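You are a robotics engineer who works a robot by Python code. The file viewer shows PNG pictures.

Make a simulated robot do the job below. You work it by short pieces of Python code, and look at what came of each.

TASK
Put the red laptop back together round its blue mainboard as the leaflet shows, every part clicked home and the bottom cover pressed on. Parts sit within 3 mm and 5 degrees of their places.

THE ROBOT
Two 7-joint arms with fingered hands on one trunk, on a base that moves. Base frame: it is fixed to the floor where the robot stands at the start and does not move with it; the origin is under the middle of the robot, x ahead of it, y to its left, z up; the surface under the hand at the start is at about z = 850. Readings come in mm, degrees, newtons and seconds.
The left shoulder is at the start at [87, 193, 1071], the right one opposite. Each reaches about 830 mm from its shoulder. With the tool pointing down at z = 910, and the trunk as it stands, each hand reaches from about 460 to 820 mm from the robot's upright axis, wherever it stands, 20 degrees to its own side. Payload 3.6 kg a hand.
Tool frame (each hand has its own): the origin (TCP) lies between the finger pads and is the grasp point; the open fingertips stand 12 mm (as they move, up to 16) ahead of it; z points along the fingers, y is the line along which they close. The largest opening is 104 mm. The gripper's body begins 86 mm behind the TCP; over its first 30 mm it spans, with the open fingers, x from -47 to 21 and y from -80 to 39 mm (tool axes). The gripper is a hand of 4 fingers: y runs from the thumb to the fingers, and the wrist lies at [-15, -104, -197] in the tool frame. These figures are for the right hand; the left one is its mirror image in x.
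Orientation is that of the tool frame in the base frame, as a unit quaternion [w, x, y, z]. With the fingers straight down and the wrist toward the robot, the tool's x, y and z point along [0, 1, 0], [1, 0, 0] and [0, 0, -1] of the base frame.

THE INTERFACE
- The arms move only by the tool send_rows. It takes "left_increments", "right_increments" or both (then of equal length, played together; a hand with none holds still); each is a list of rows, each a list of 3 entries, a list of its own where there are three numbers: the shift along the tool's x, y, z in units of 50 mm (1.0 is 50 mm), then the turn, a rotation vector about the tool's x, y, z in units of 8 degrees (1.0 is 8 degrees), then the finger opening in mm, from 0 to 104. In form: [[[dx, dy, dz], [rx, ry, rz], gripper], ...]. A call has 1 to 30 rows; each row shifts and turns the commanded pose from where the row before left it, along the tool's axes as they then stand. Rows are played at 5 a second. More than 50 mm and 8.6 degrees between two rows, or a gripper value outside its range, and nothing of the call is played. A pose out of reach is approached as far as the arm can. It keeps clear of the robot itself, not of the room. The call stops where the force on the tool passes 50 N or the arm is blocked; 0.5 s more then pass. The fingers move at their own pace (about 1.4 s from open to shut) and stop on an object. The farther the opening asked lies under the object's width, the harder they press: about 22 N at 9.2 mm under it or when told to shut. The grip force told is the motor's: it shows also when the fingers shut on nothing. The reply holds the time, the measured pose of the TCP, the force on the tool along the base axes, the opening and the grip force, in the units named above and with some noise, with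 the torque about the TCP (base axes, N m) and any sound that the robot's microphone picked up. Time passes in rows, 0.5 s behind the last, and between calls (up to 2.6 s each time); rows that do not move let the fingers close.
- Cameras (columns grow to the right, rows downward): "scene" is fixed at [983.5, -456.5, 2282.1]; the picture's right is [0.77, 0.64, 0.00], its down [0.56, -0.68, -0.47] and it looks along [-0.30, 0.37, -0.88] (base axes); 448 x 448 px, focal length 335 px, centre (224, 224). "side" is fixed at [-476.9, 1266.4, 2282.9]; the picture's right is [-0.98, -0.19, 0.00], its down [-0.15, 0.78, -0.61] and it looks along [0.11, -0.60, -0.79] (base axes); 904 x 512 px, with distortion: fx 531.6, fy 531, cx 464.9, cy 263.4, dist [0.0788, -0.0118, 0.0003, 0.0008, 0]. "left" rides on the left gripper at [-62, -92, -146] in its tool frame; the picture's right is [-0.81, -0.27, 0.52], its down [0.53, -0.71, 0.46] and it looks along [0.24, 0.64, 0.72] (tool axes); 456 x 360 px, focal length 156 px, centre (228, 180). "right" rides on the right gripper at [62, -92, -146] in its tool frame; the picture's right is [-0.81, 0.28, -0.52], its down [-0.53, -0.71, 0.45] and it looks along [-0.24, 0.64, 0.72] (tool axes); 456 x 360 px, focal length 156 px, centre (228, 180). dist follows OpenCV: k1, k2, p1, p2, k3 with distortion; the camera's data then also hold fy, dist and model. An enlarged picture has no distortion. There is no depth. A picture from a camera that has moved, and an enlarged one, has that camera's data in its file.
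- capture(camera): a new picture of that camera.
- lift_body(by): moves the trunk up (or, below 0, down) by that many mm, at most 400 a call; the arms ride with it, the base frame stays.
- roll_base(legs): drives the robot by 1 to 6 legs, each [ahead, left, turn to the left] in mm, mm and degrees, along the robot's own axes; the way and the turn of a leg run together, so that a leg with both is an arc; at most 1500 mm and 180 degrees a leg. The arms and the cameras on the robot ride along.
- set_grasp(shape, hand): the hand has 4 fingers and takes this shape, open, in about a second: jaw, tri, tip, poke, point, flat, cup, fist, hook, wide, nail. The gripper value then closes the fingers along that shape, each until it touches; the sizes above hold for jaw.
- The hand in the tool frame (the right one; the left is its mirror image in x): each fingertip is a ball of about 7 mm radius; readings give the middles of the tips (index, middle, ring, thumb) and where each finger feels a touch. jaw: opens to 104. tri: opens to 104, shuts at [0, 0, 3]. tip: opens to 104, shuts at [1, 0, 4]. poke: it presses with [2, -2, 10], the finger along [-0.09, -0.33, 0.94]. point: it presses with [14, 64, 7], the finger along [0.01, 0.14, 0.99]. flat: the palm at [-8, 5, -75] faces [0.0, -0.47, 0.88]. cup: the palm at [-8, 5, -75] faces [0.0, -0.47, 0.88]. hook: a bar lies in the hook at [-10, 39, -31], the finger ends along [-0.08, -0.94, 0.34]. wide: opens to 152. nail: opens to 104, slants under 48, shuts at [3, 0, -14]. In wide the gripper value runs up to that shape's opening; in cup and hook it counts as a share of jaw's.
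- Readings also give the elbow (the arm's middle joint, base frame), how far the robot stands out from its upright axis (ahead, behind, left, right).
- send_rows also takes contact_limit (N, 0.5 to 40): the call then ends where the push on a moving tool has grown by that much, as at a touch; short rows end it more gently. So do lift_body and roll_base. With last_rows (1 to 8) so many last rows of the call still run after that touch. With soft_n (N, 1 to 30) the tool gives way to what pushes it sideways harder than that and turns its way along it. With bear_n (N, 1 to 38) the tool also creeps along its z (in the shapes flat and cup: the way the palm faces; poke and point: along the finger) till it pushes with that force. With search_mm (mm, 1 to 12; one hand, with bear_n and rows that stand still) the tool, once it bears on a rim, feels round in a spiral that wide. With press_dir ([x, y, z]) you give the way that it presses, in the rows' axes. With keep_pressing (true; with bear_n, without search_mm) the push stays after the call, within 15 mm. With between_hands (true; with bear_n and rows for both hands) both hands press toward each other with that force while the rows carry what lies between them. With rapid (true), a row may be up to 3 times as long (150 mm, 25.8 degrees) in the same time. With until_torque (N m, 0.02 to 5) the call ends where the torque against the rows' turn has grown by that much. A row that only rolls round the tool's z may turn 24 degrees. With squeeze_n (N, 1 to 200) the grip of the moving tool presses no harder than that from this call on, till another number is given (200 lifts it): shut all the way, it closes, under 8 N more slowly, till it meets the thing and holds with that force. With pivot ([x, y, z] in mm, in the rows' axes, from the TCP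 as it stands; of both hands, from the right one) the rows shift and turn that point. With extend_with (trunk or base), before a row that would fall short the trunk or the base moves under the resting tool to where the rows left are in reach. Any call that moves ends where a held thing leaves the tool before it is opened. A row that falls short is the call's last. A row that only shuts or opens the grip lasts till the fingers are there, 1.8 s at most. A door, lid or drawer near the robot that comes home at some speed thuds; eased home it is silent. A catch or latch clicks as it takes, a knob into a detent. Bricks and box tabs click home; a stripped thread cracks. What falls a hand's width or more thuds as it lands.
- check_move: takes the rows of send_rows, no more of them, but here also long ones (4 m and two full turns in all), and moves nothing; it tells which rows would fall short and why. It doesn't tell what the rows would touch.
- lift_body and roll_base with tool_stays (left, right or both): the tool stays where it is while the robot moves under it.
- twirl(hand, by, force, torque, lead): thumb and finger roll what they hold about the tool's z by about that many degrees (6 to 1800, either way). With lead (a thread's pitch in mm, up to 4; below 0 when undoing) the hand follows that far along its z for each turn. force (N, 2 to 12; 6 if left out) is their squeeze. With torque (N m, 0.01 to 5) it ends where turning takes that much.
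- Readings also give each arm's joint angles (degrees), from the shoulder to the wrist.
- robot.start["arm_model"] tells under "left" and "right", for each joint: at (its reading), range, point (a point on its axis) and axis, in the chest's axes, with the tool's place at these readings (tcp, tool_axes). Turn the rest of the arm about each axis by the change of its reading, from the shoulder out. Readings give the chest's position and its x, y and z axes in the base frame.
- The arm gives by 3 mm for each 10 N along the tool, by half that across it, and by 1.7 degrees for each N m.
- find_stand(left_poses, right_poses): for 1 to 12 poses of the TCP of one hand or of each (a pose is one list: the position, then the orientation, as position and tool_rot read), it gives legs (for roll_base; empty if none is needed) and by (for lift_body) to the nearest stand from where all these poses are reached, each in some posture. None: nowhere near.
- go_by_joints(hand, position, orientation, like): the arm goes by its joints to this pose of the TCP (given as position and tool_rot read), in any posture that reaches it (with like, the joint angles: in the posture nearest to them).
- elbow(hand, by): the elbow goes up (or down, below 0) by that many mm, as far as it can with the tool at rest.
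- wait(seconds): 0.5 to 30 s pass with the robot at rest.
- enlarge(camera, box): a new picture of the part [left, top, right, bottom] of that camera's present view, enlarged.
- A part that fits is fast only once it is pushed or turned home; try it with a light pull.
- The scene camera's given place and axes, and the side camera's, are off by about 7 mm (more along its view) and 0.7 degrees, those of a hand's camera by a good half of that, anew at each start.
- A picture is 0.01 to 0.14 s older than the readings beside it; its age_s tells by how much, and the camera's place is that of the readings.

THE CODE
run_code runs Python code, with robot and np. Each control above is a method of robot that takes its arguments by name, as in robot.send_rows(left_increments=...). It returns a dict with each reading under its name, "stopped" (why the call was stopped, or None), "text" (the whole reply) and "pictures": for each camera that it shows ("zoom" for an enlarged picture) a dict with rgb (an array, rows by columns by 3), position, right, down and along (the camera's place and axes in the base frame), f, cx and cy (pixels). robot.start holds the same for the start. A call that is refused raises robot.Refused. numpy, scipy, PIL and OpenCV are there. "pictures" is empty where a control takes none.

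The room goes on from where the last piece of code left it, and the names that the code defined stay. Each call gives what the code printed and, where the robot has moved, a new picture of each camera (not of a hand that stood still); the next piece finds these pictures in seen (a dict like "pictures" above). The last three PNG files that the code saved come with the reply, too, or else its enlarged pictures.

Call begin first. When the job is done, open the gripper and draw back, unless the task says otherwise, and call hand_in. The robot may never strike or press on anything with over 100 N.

Request:
begin()

```text
The code runs in /workdir/runs/start0.
time: 0.0
left_position: [337.5, 365.5, 1045.8]
left_tool_rot: [0.0, 0.708, 0.706, 0.0]
left_ft_force: [0.0, 0.2, 0.2]
left_moment: [-0.01, -0.01, -0.02]
left_opening: 103.5
left_finger_force: 0.2
left_shape: jaw
left_fingertips: [[-5.6, 57.7, 3.1], [10.9, 58.5, 3.4], [28.7, 60.0, 0.6], [-0.5, -58.9, 3.2]]
left_joint angles: [25.9, 76.4, 62.6, 132.7, 94.2, -108.5, 32.3]
left_elbow: [92.6, 503.3, 1021.5]
right_position: [575.2, -83.5, 1164.9]
right_tool_rot: [0.001, 0.707, 0.708, 0.001]
right_ft_force: [0.7, -0.1, 1.3]
right_moment: [-0.01, -0.02, -0.03]
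right_opening: 103.4
right_finger_force: 0.1
right_shape: jaw
right_fingertips: [[6.1, 57.8, 2.2], [-10.8, 58.6, 3.2], [-28.4, 59.1, -0.2], [-0.2, -59.3, 2.3]]
right_joint angles: [144.9, 24.9, -63.7, 82.1, -108.1, 106.3, -128.8]
right_elbow: [358.0, -304.2, 1185.8]
trunk travel left (down, up): [-300.0, 236.0]
robot x, y, heading: [-0.2, -0.8, -0.0]
stands out: [651.0, 284.0, 570.0, 377.0]
chest position: [69.5, 0.4, 1081.9]
chest axes: [[0.8266, 0.0, -0.5628], [0.0, 1.0, 0.0], [0.5628, 0.0, 0.8266]]
at 0 s; pictures: scene, right, left, side
```

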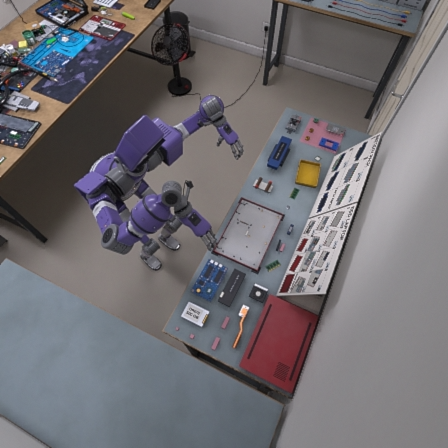

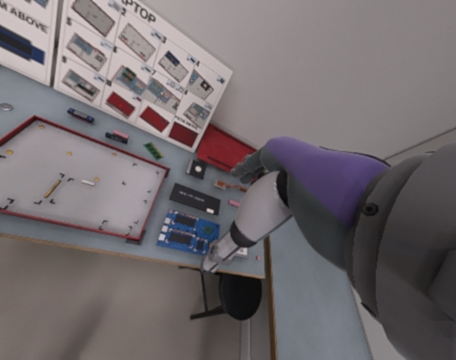

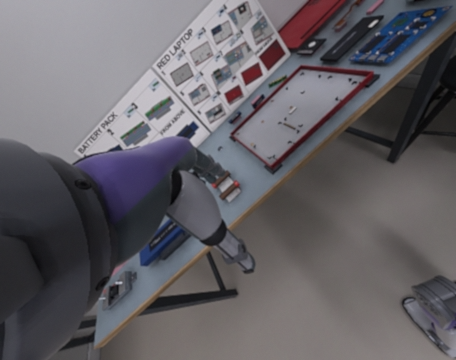

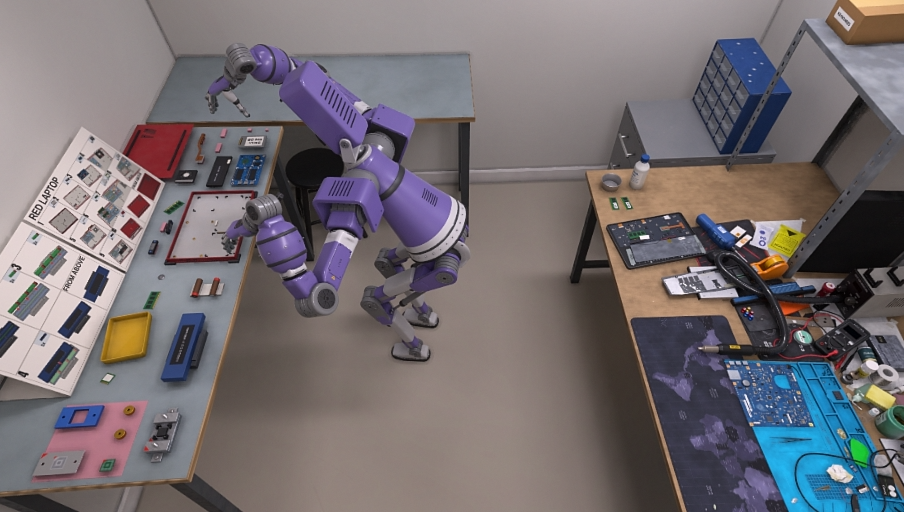

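```python
from PIL import Image
import cv2, time
def save(p,name,scale=1):
    im=Image.fromarray(p['rgb'] if isinstance(p,dict) else p)
    if scale!=1: im=im.resize((int(im.width*scale),int(im.height*scale)),Image.LANCZOS)
    im.save(name)
r=robot.enlarge(camera='side',box=[15,120,175,280])
z1=r['pictures']['zoom']; print(z1['rgb'].shape,{k:v for k,v in z1.items() if k!='rgb'})
save(z1,'a.png')
r=robot.enlarge(camera='scene',box=[270,195,370,305]); z2=r['pictures']['zoom']; save(z2,'b.png')
r=robot.enlarge(camera='right',box=[50,0,240,155]); z3=r['pictures']['zoom']; save(z3,'c.png')
print(z2['rgb'].shape,z3['rgb'].shape)
print(robot.start.keys())
```

```text
(513, 904, 3) {'position': array([-476.9, 1266.4, 2282.9]), 'right': array([-0.9826, -0.1856,  0.    ]), 'down': array([-0.1468,  0.7773, -0.6118]), 'along': array([ 0.1136, -0.6012, -0.791 ]), 'f': 1744.4, 'cx': 1500.3, 'cy': 459.6, 'age_s': 0.022}
(448, 448, 3) (360, 456, 3)
dict_keys(['stopped', 'text', 'time', 'left_position', 'left_tool_rot', 'left_ft_force', 'left_moment', 'left_opening', 'left_finger_force', 'left_shape', 'left_fingertips', 'left_joint angles', 'left_elbow', 'right_position', 'right_tool_rot', 'right_ft_force', 'right_moment', 'right_opening', 'right_finger_force', 'right_shape', 'right_fingertips', 'right_joint angles', 'right_elbow', 'trunk travel left (down, up)', 'robot x, y, heading', 'stands out', 'chest position', 'chest axes', 'pictures', 'arm_model'])
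at 0 s; pictures: a.png, b.png, c.png
```

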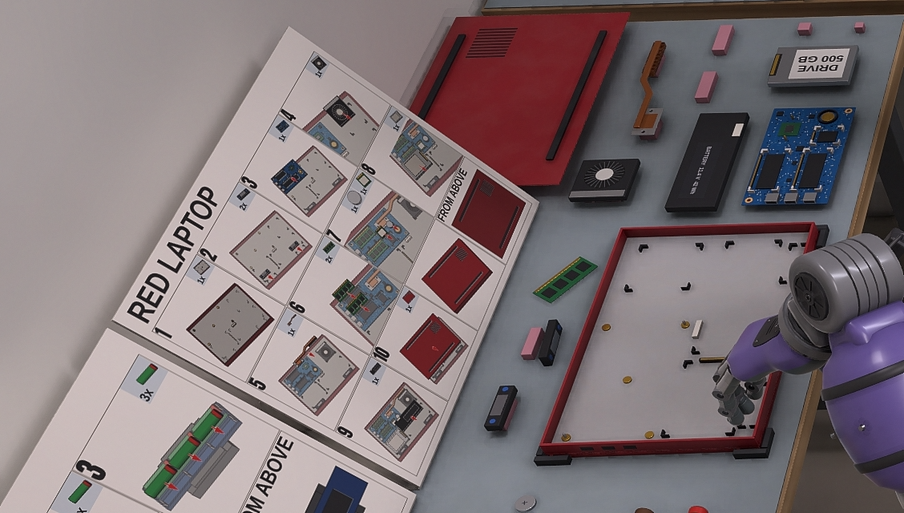

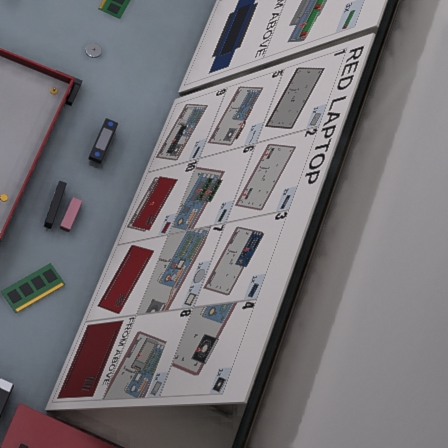

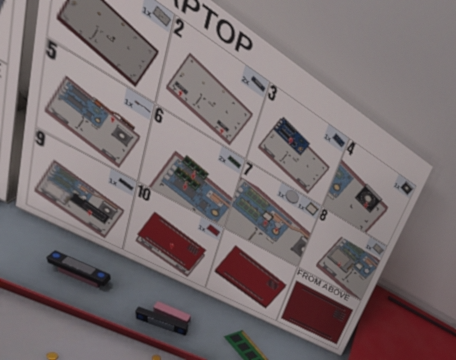

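```python
def zoom(cam,box,name=None,scale=1):
    r=robot.enlarge(camera=cam,box=[int(b) for b in box]); p=r['pictures']['zoom']
    if name: save(p,name,scale)
    return p
a=zoom('side',[30,125,180,210],'a.png',1.5)
b=zoom('side',[30,190,180,275],'b.png',1.5)
c=zoom('side',[120,115,280,205],'c.png',1.5)
print(a['f'],b['f'],c['f'])
print(robot.start['arm_model'])
```

```text
3246.3 3271.6 3040.8
{'left': {'at': [25.93, 76.43, 62.56, 132.74, 94.18, -108.45, 32.29], 'range': [[-66.0, 170.0], [-23.0, 147.0], [-147.0, 147.0], [2.0, 144.0], [-164.0, 164.0], [-115.0, 115.0], [-172.0, 172.0]], 'point': [[20.0, 124.6, 0.0], [20.0, 192.6, 0.0], [29.6, 283.6, -19.8], [53.1, 502.0, -37.4], [52.1, 480.2, 56.8], [43.8, 381.0, 225.5], [95.9, 380.9, 207.8]], 'axis': [[0.0, -1.0, 0.0], [0.8993, 0.0, 0.4373], [-0.1026, -0.9721, 0.2111], [0.994, -0.1082, -0.0148], [0.0424, 0.5067, -0.8611], [-0.1728, -0.8452, -0.5058], [-0.9469, 0.0011, 0.3217]], 'slides': [False, False, False, False, False, False, False], 'tcp': [241.1, 365.8, 121.2], 'tool_axes': [[0.0011, 1.0, 0.0], [0.8267, -0.0009, 0.5626], [0.5626, -0.0007, -0.8267]]}, 'right': {'at': [144.88, 24.85, -63.7, 82.12, -108.09, 106.28, -128.81], 'range': [[-66.0, 170.0], [-23.0, 147.0], [-147.0, 147.0], [2.0, 144.0], [-164.0, 164.0], [-115.0, 115.0], [-172.0, 172.0]], 'point': [[20.0, -124.6, 0.0], [20.0, -192.6, 0.0], [68.9, -231.9, 69.5], [178.6, -300.0, 248.0], [187.6, -246.5, 328.0], [173.3, -99.9, 457.1], [225.4, -99.9, 439.5]], 'axis': [[0.0, -1.0, 0.0], [0.818, 0.0, -0.5752], [0.522, -0.4203, 0.7422], [-0.8404, -0.4021, 0.3634], [-0.0728, 0.7482, 0.6595], [-0.2496, 0.6266, -0.7383], [0.9473, -0.0002, -0.3203]], 'slides': [False, False, False, False, False, False, False], 'tcp': [370.8, -85.0, 353.1], 'tool_axes': [[0.0001, 1.0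, -0.0003], [0.8259, 0.0001, 0.5638], [0.5638, -0.0003, -0.8259]]}}
at 0 s; pictures: a.png, b.png, c.png
```

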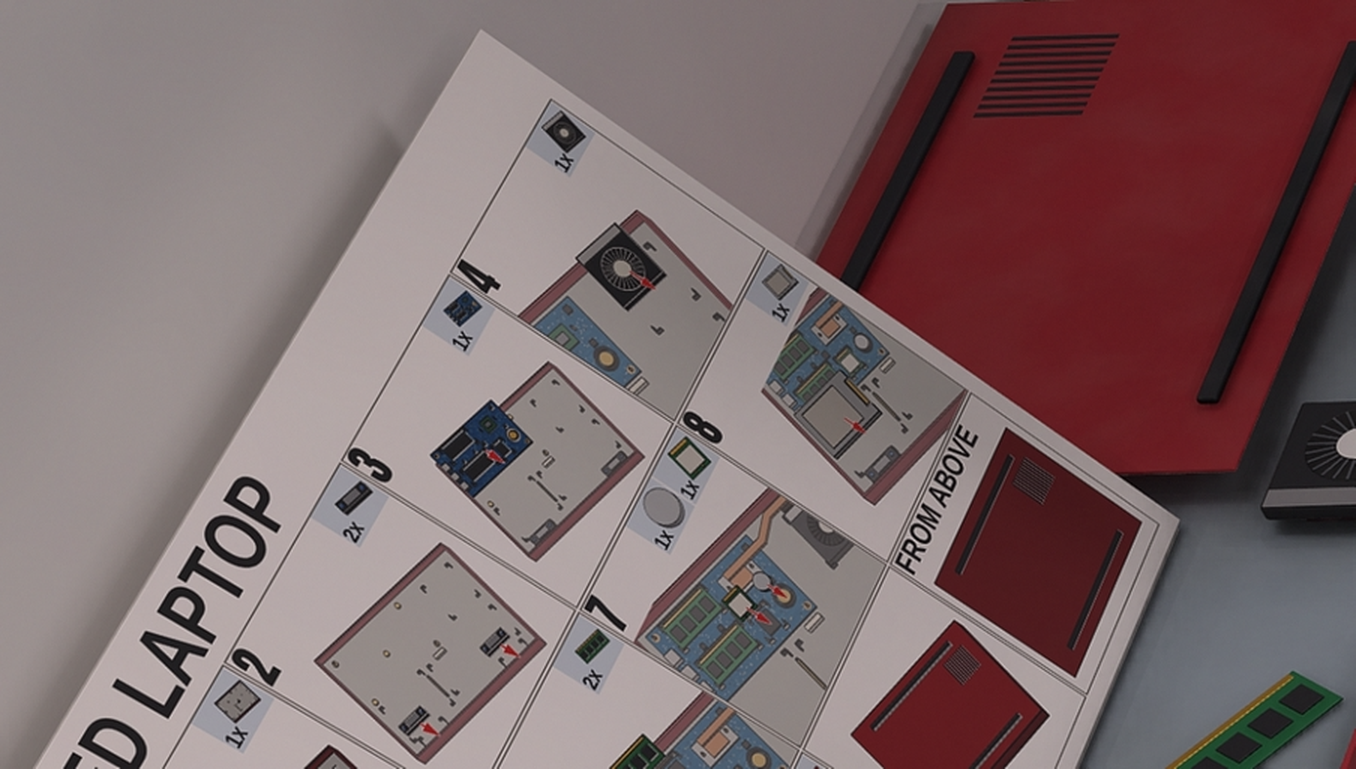

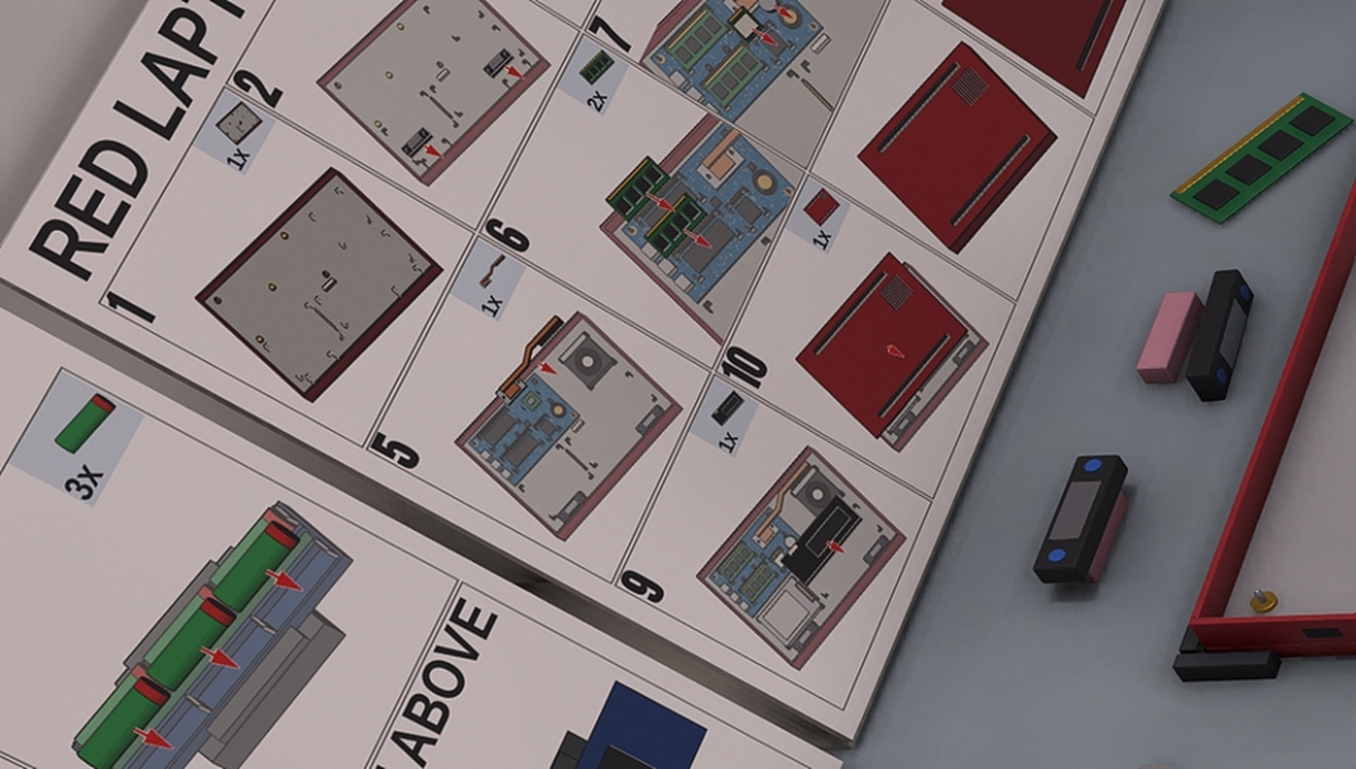

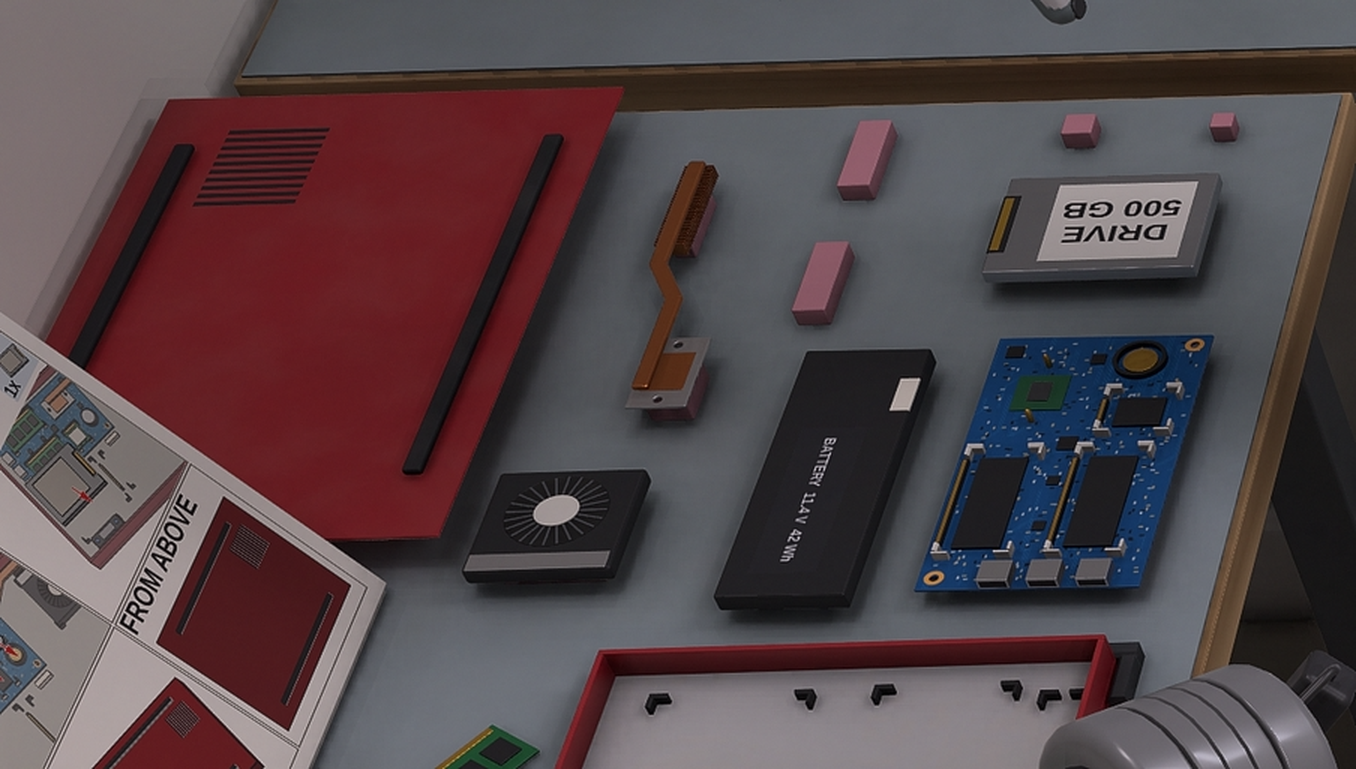

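```python
a=zoom('side',[130,185,290,275],'a.png',1.5)
b=zoom('side',[90,260,250,350],'b.png',1.5)
c=zoom('side',[20,330,240,490],'c.png',1.5)
```

```text
at 0 s; pictures: a.png, b.png, c.png
```

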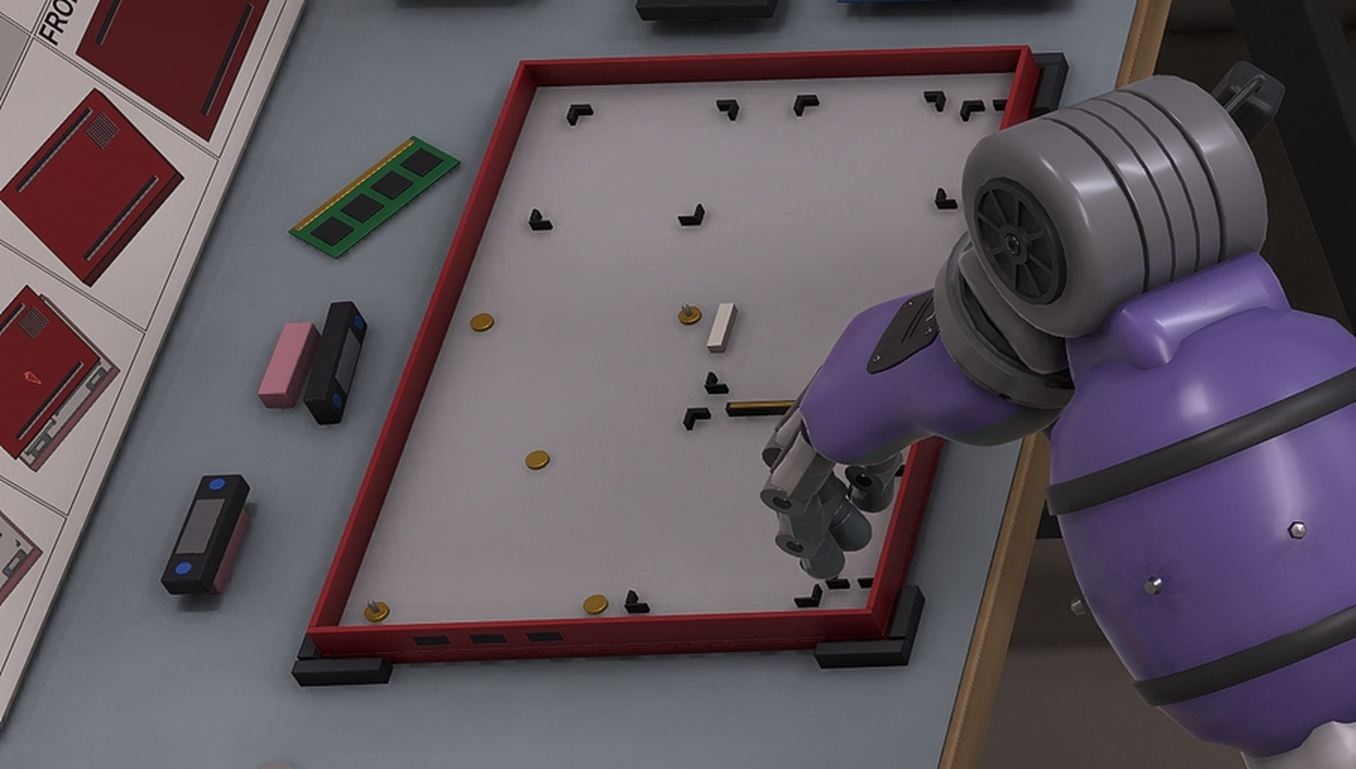

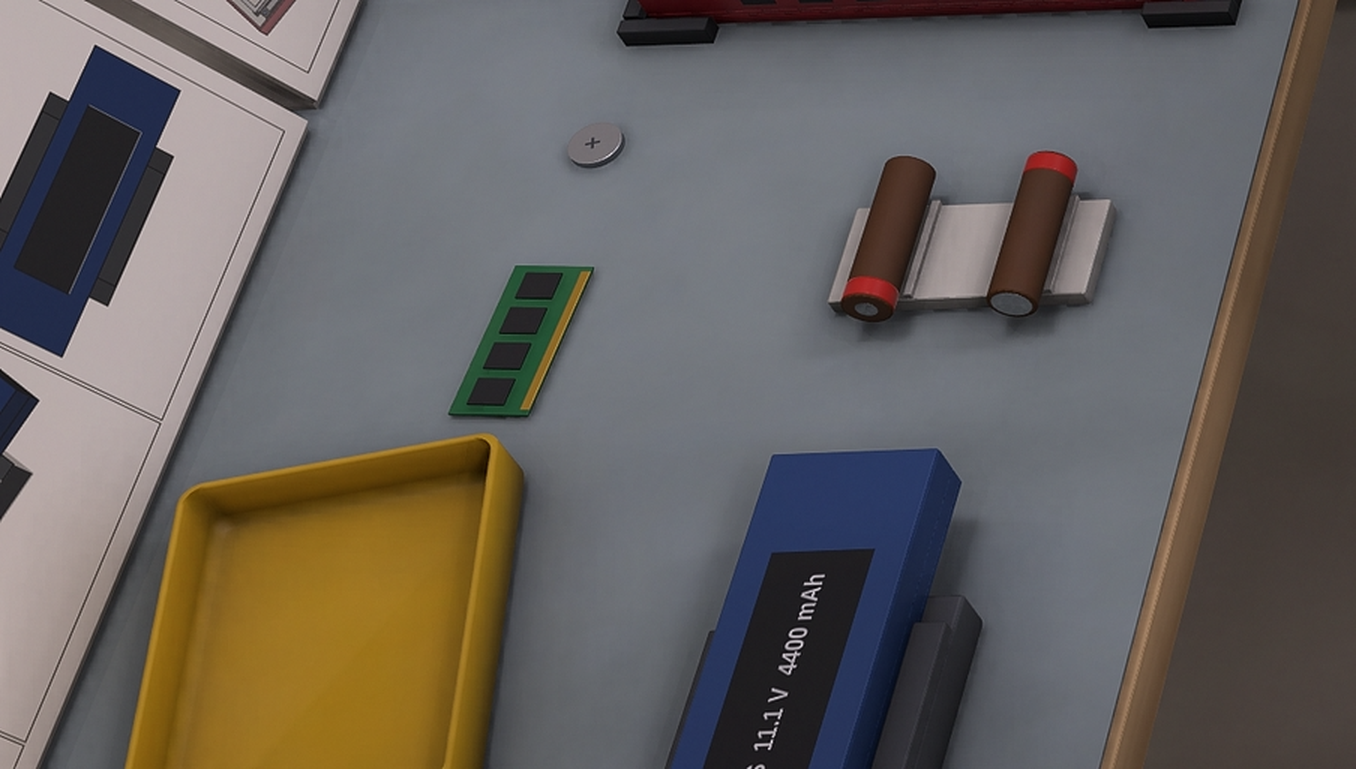

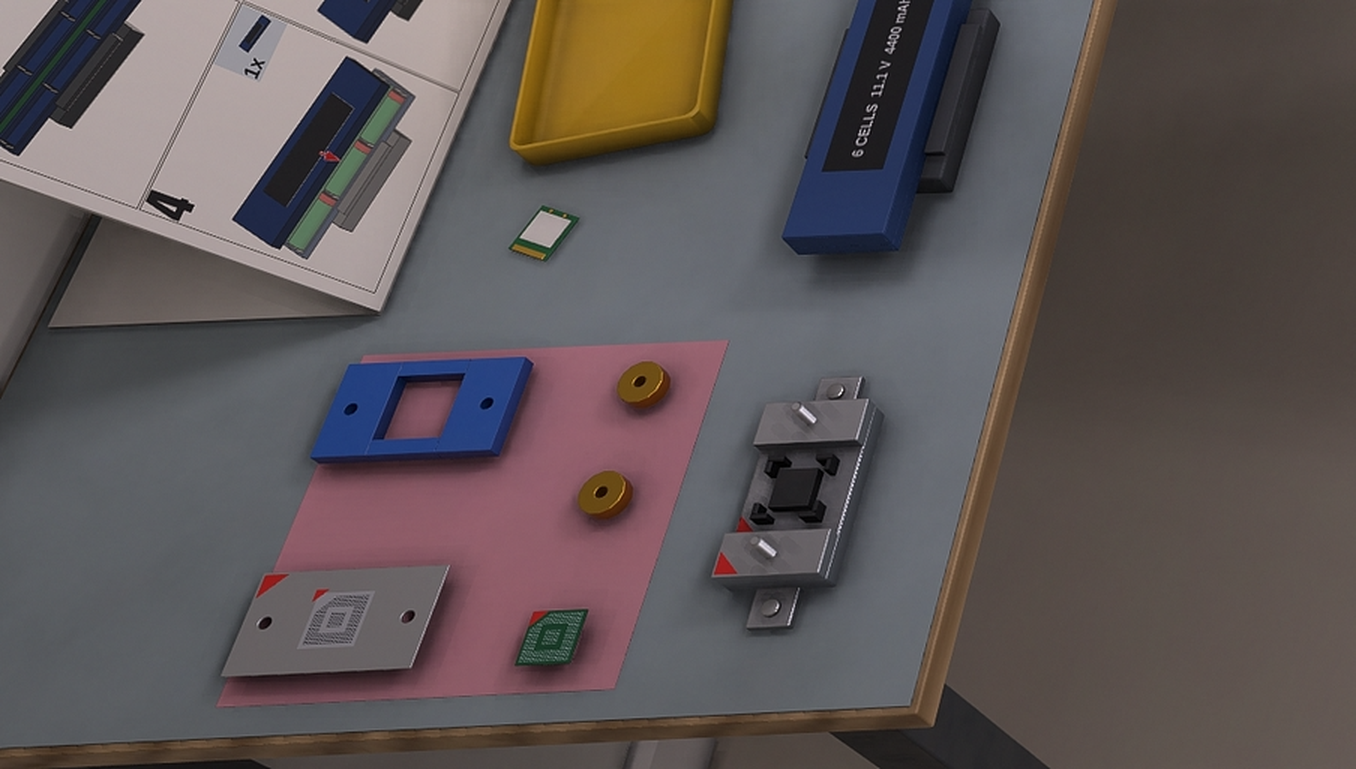

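```python
from scipy.spatial.transform import Rotation as Rot
np.set_printoptions(precision=2,suppress=True,linewidth=160)
def camR(p):
    M=np.array([p['right'],p['down'],p['along']],float)
    u,s,vt=np.linalg.svd(M); return u@vt
def proj(p,X):
    X=np.asarray(X,float); c=(X-np.asarray(p['position']))@camR(p).T
    return np.stack([p['f']*c[...,0]/c[...,2]+p['cx'],p['f']*c[...,1]/c[...,2]+p['cy']],-1)
def ray(p,uv):
    d=np.array([(uv[0]-p['cx'])/p['f'],(uv[1]-p['cy'])/p['f'],1.])@camR(p); return d/np.linalg.norm(d)
def unproj(p,uv,z):
    d=ray(p,uv); o=np.asarray(p['position'],float); return o+d*(z-o[2])/d[2]
def tri(obs):
    A=np.zeros((3,3));b=np.zeros(3)
    for p,uv in obs:
        d=ray(p,uv);P=np.eye(3)-np.outer(d,d);A+=P;b+=P@np.asarray(p['position'],float)
    X=np.linalg.solve(A,b)
    return X,[np.linalg.norm(np.cross(X-p['position'],ray(p,uv))) for p,uv in obs]
def ortho(p,xr,yr,z,s=3,grid=None):
    # image: up=+x, right=-y
    H=int((xr[1]-xr[0])*s);W=int((yr[1]-yr[0])*s)
    xs=xr[1]-(np.arange(H)+.5)/s; ys=yr[1]-(np.arange(W)+.5)/s
    X=np.stack(np.broadcast_arrays(xs[:,None],ys[None,:],z),-1)
    uv=proj(p,X).astype(np.float32)-0.5
    return cv2.remap(p['rgb'],uv[...,0],uv[...,1],cv2.INTER_CUBIC)
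def addgrid(im,xr,yr,s,step=20,col=(255,255,0),lines=False):
    im=im.copy()
    for x in np.arange(np.ceil(xr[0]/step)*step,xr[1],step):
        v=int(round((xr[1]-x)*s-.5)); cv2.line(im,(0,v),(im.shape[1] if lines else 8,v),col,1); cv2.putText(im,str(int(x)),(10,v+4),0,0.4,col,1,cv2.LINE_AA)
        for y in np.arange(np.ceil(yr[0]/step)*step,yr[1],step):
            u=int(round((yr[1]-y)*s-.5)); cv2.drawMarker(im,(u,v),col,cv2.MARKER_CROSS,4,1)
    for y in np.arange(np.ceil(yr[0]/step)*step,yr[1],step):
        u=int(round((yr[1]-y)*s-.5)); cv2.line(im,(u,0),(u,im.shape[0] if lines else 8),col,1); cv2.putText(im,str(int(y)),(u-12,20),0,0.4,col,1,cv2.LINE_AA)
    return im
# leaflet rectification
A=zoom('side',[30,120,180,205]); B=zoom('side',[30,190,180,275]); C=zoom('side',[20,160,170,245])
full=z1
cs=[(110,327),(290,27),(538,201),(419,490)]
rays=[ray(full,c) for c in cs]
W,H=1900,1500
def warp(p):
    src=proj(p,np.array([np.asarray(full['position'])+1000*r for r in rays])).astype(np.float32)
    M=cv2.getPerspectiveTransform(src,np.float32([[0,0],[W,0],[W,H],[0,H]]))
    return cv2.warpPerspective(p['rgb'],M,(W,H),flags=cv2.INTER_CUBIC)
out=warp(A)
for q in (B,C):
    w=warp(q); m=cv2.erode((out.sum(2)>0).astype(np.uint8),np.ones((9,9)))==0; m&=w.sum(2)>0; out[m]=w[m]
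save(np.clip(out.astype(float)*1.35,0,255).astype(np.uint8),'a.png')
S1=zoom('side',[20,110,300,500]); 
S2=zoom('scene',[150,95,390,400])
xr=(380,1000);yr=(-650,1000)
save(addgrid(ortho(S1,xr,yr,850,1.1),xr,yr,1.1,50),'b.png')
save(addgrid(ortho(S2,xr,yr,850,1.1),xr,yr,1.1,50),'c.png')
```

```text
at 0 s; pictures: a.png, b.png, c.png
```

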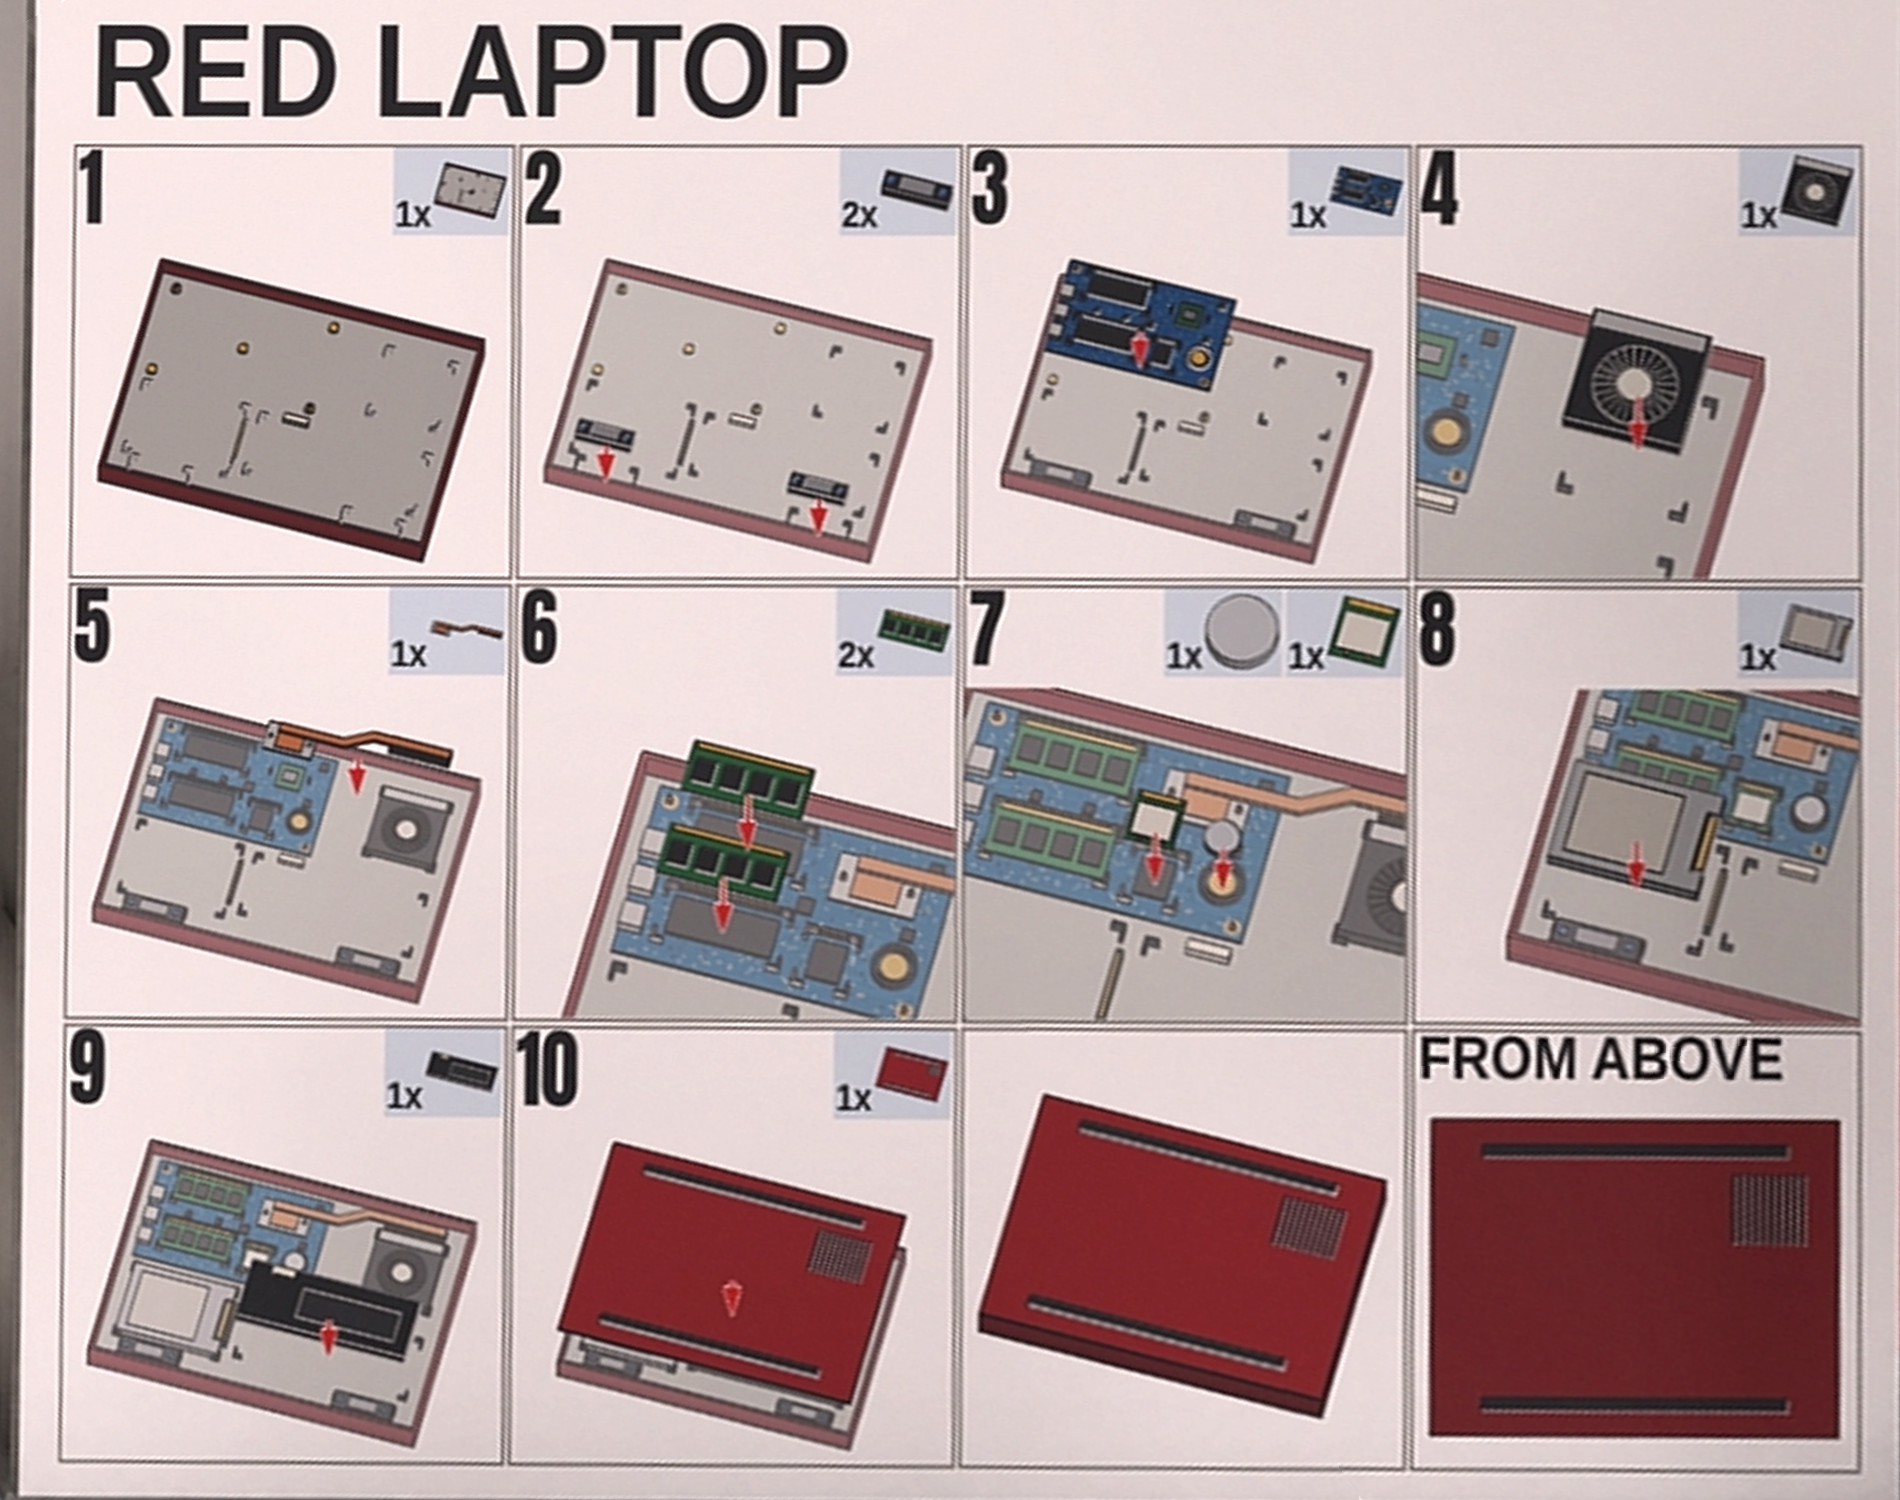

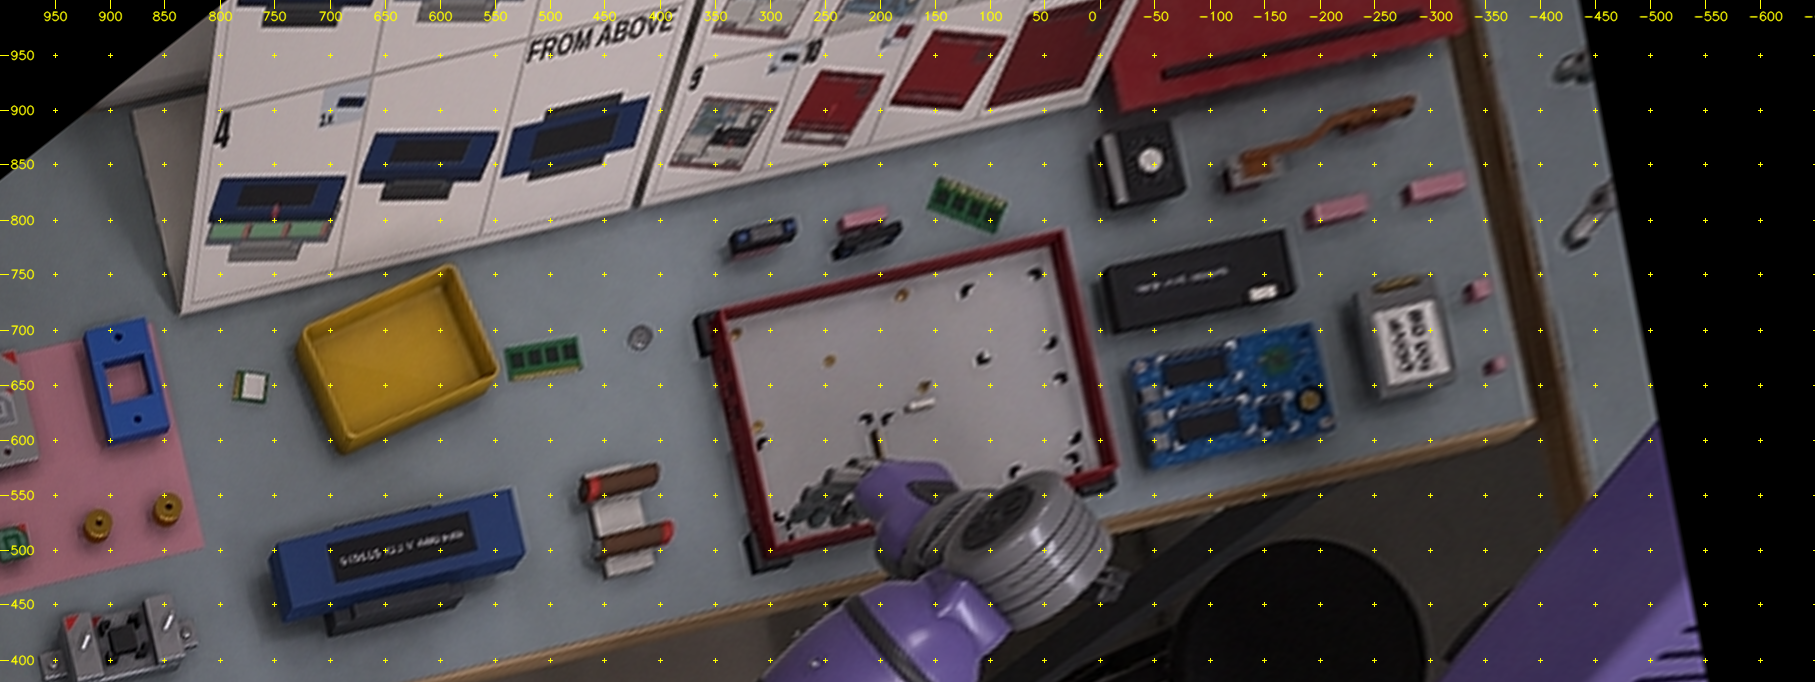

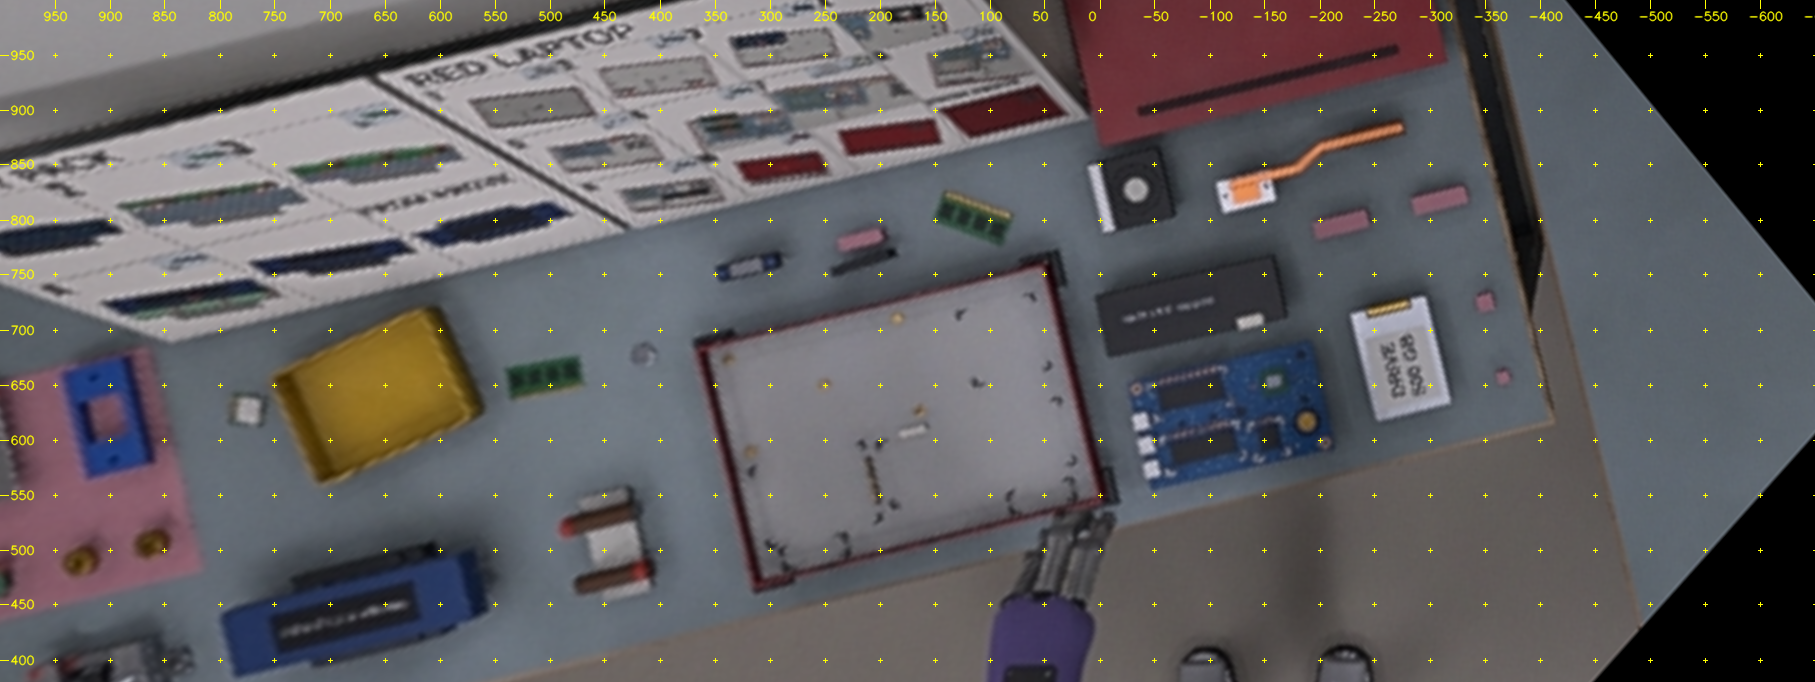

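```python
import pickle
st=dict(robot.start)
def q2R(q): return Rot.from_quat([q[1],q[2],q[3],q[0]]).as_matrix()
def R2q(R):
    x=Rot.from_matrix(R).as_quat(); return [float(x[3]),float(x[0]),float(x[1]),float(x[2])]
def upd(r):
    for k,v in r.items():
        if k!='pictures': st[k]=v
    return r
def pose(h): return np.array(st[h+'_position'],float),q2R(st[h+'_tool_rot'])
def Rz(a): return Rot.from_euler('z',a,degrees=True).as_matrix()
def Rx(a): return Rot.from_euler('x',a,degrees=True).as_matrix()
def Ry(a): return Rot.from_euler('y',a,degrees=True).as_matrix()
R0=np.array([[0,1,0],[1,0,0],[0,0,-1.]])
def down(yaw): return Rz(yaw)@R0
G={'left':104,'right':104}
def mkrows(p0,Ra,p1,Rb,g,step=40,rstep=7.5,n=None,g0=None):
    p0=np.asarray(p0,float);p1=np.asarray(p1,float)
    rv=Rot.from_matrix(Ra.T@Rb).as_rotvec(degrees=True)
    if n is None: n=max(1,int(np.ceil(np.linalg.norm(p1-p0)/step-1e-6)),int(np.ceil(np.linalg.norm(rv)/rstep-1e-6)))
    rows=[];R=Ra.copy()
    for i in range(n):
        d=R.T@(p1-p0)/n
        gg=g if g0 is None else g0+(g-g0)*(i+1)/n
        rows.append([[float(v) for v in d/50],[float(v) for v in rv/n/8],float(gg)])
        R=R@Rot.from_rotvec(rv/n,degrees=True).as_matrix()
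    return rows
def sounds(r):
    return [l for l in r['text'].split('\n') if any(w in l.lower() for w in ('sound','click','thud','heard'))]
def brief(h,r=None):
    p,R=pose(h)
    e=Rot.from_matrix(R@R0.T).as_euler('ZYX',degrees=True)
    print(h,'p',p,'ypr',e,'F',st[h+'_ft_force'],'M',st[h+'_moment'],'open',st[h+'_opening'],'gf',st[h+'_finger_force'],'stop',st['stopped'],sounds(r) if r else '')
def send(h,rows,**kw):
    r=None
    for i in range(0,len(rows),30):
        r=upd(robot.send_rows(**{h+'_increments':rows[i:i+30]},**kw))
        G[h]=rows[i:i+30][-1][2]
        if r['stopped']: break
    return r
def check(h,p1,Rb,g=None):
    p,R=pose(h); rows=mkrows(p,R,p1,Rb,G[h] if g is None else g)
    if len(rows)>30: rows=mkrows(p,R,p1,Rb,G[h] if g is None else g,n=30)
    return robot.check_move(**{h+'_increments':rows})
def move(h,p1=None,Rb=None,g=None,step=40,rstep=7.5,quiet=False,hold=0,**kw):
    p,R=pose(h)
    if p1 is None:p1=p
    if Rb is None:Rb=R
    if g is None:g=G[h]
    rows=mkrows(p,R,p1,Rb,g,step,rstep)+[[[0,0,0],[0,0,0],float(g)]]*hold
    r=send(h,rows,**kw)
    if not quiet or r['stopped']: brief(h,r)
    return r
r=check('right',[600,100,1050],down(13)); print(r['text']); print(r.keys())
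F0={}
for nm,cam,box in [('sA','side',[130,185,280,270]),('sB','side',[140,115,290,200]),('sC','side',[90,255,240,340]),('sD','side',[60,330,210,415]),('sE','side',[100,110,250,195]),
                   ('cA','scene',[210,195,290,275]),('cB','scene',[170,255,250,335]),('cC','scene',[225,275,325,400]),('cD','scene',[250,205,325,280]),('cE','scene',[265,140,340,215]),('cF','scene',[170,290,250,370])]:
    F0[nm]=zoom(cam,box)
save(F0['cA'],'a.png',2); save(F0['cB'],'b.png',2); save(F0['cC'],'c.png',2)
```

```text
every row is in reach
right fingertips at the last pose, as now bent (base frame): [[655.0, 117.0, 1047.0], [660.0, 101.0, 1046.0], [664.0, 84.0, 1050.0], [543.0, 85.0, 1048.0]]
dict_keys(['stopped', 'text', 'every row is in reach', 'right fingertips at the last pose, as now bent (base frame)', 'pictures'])
at 0 s; pictures: scene, side, a.png, b.png, c.png
```

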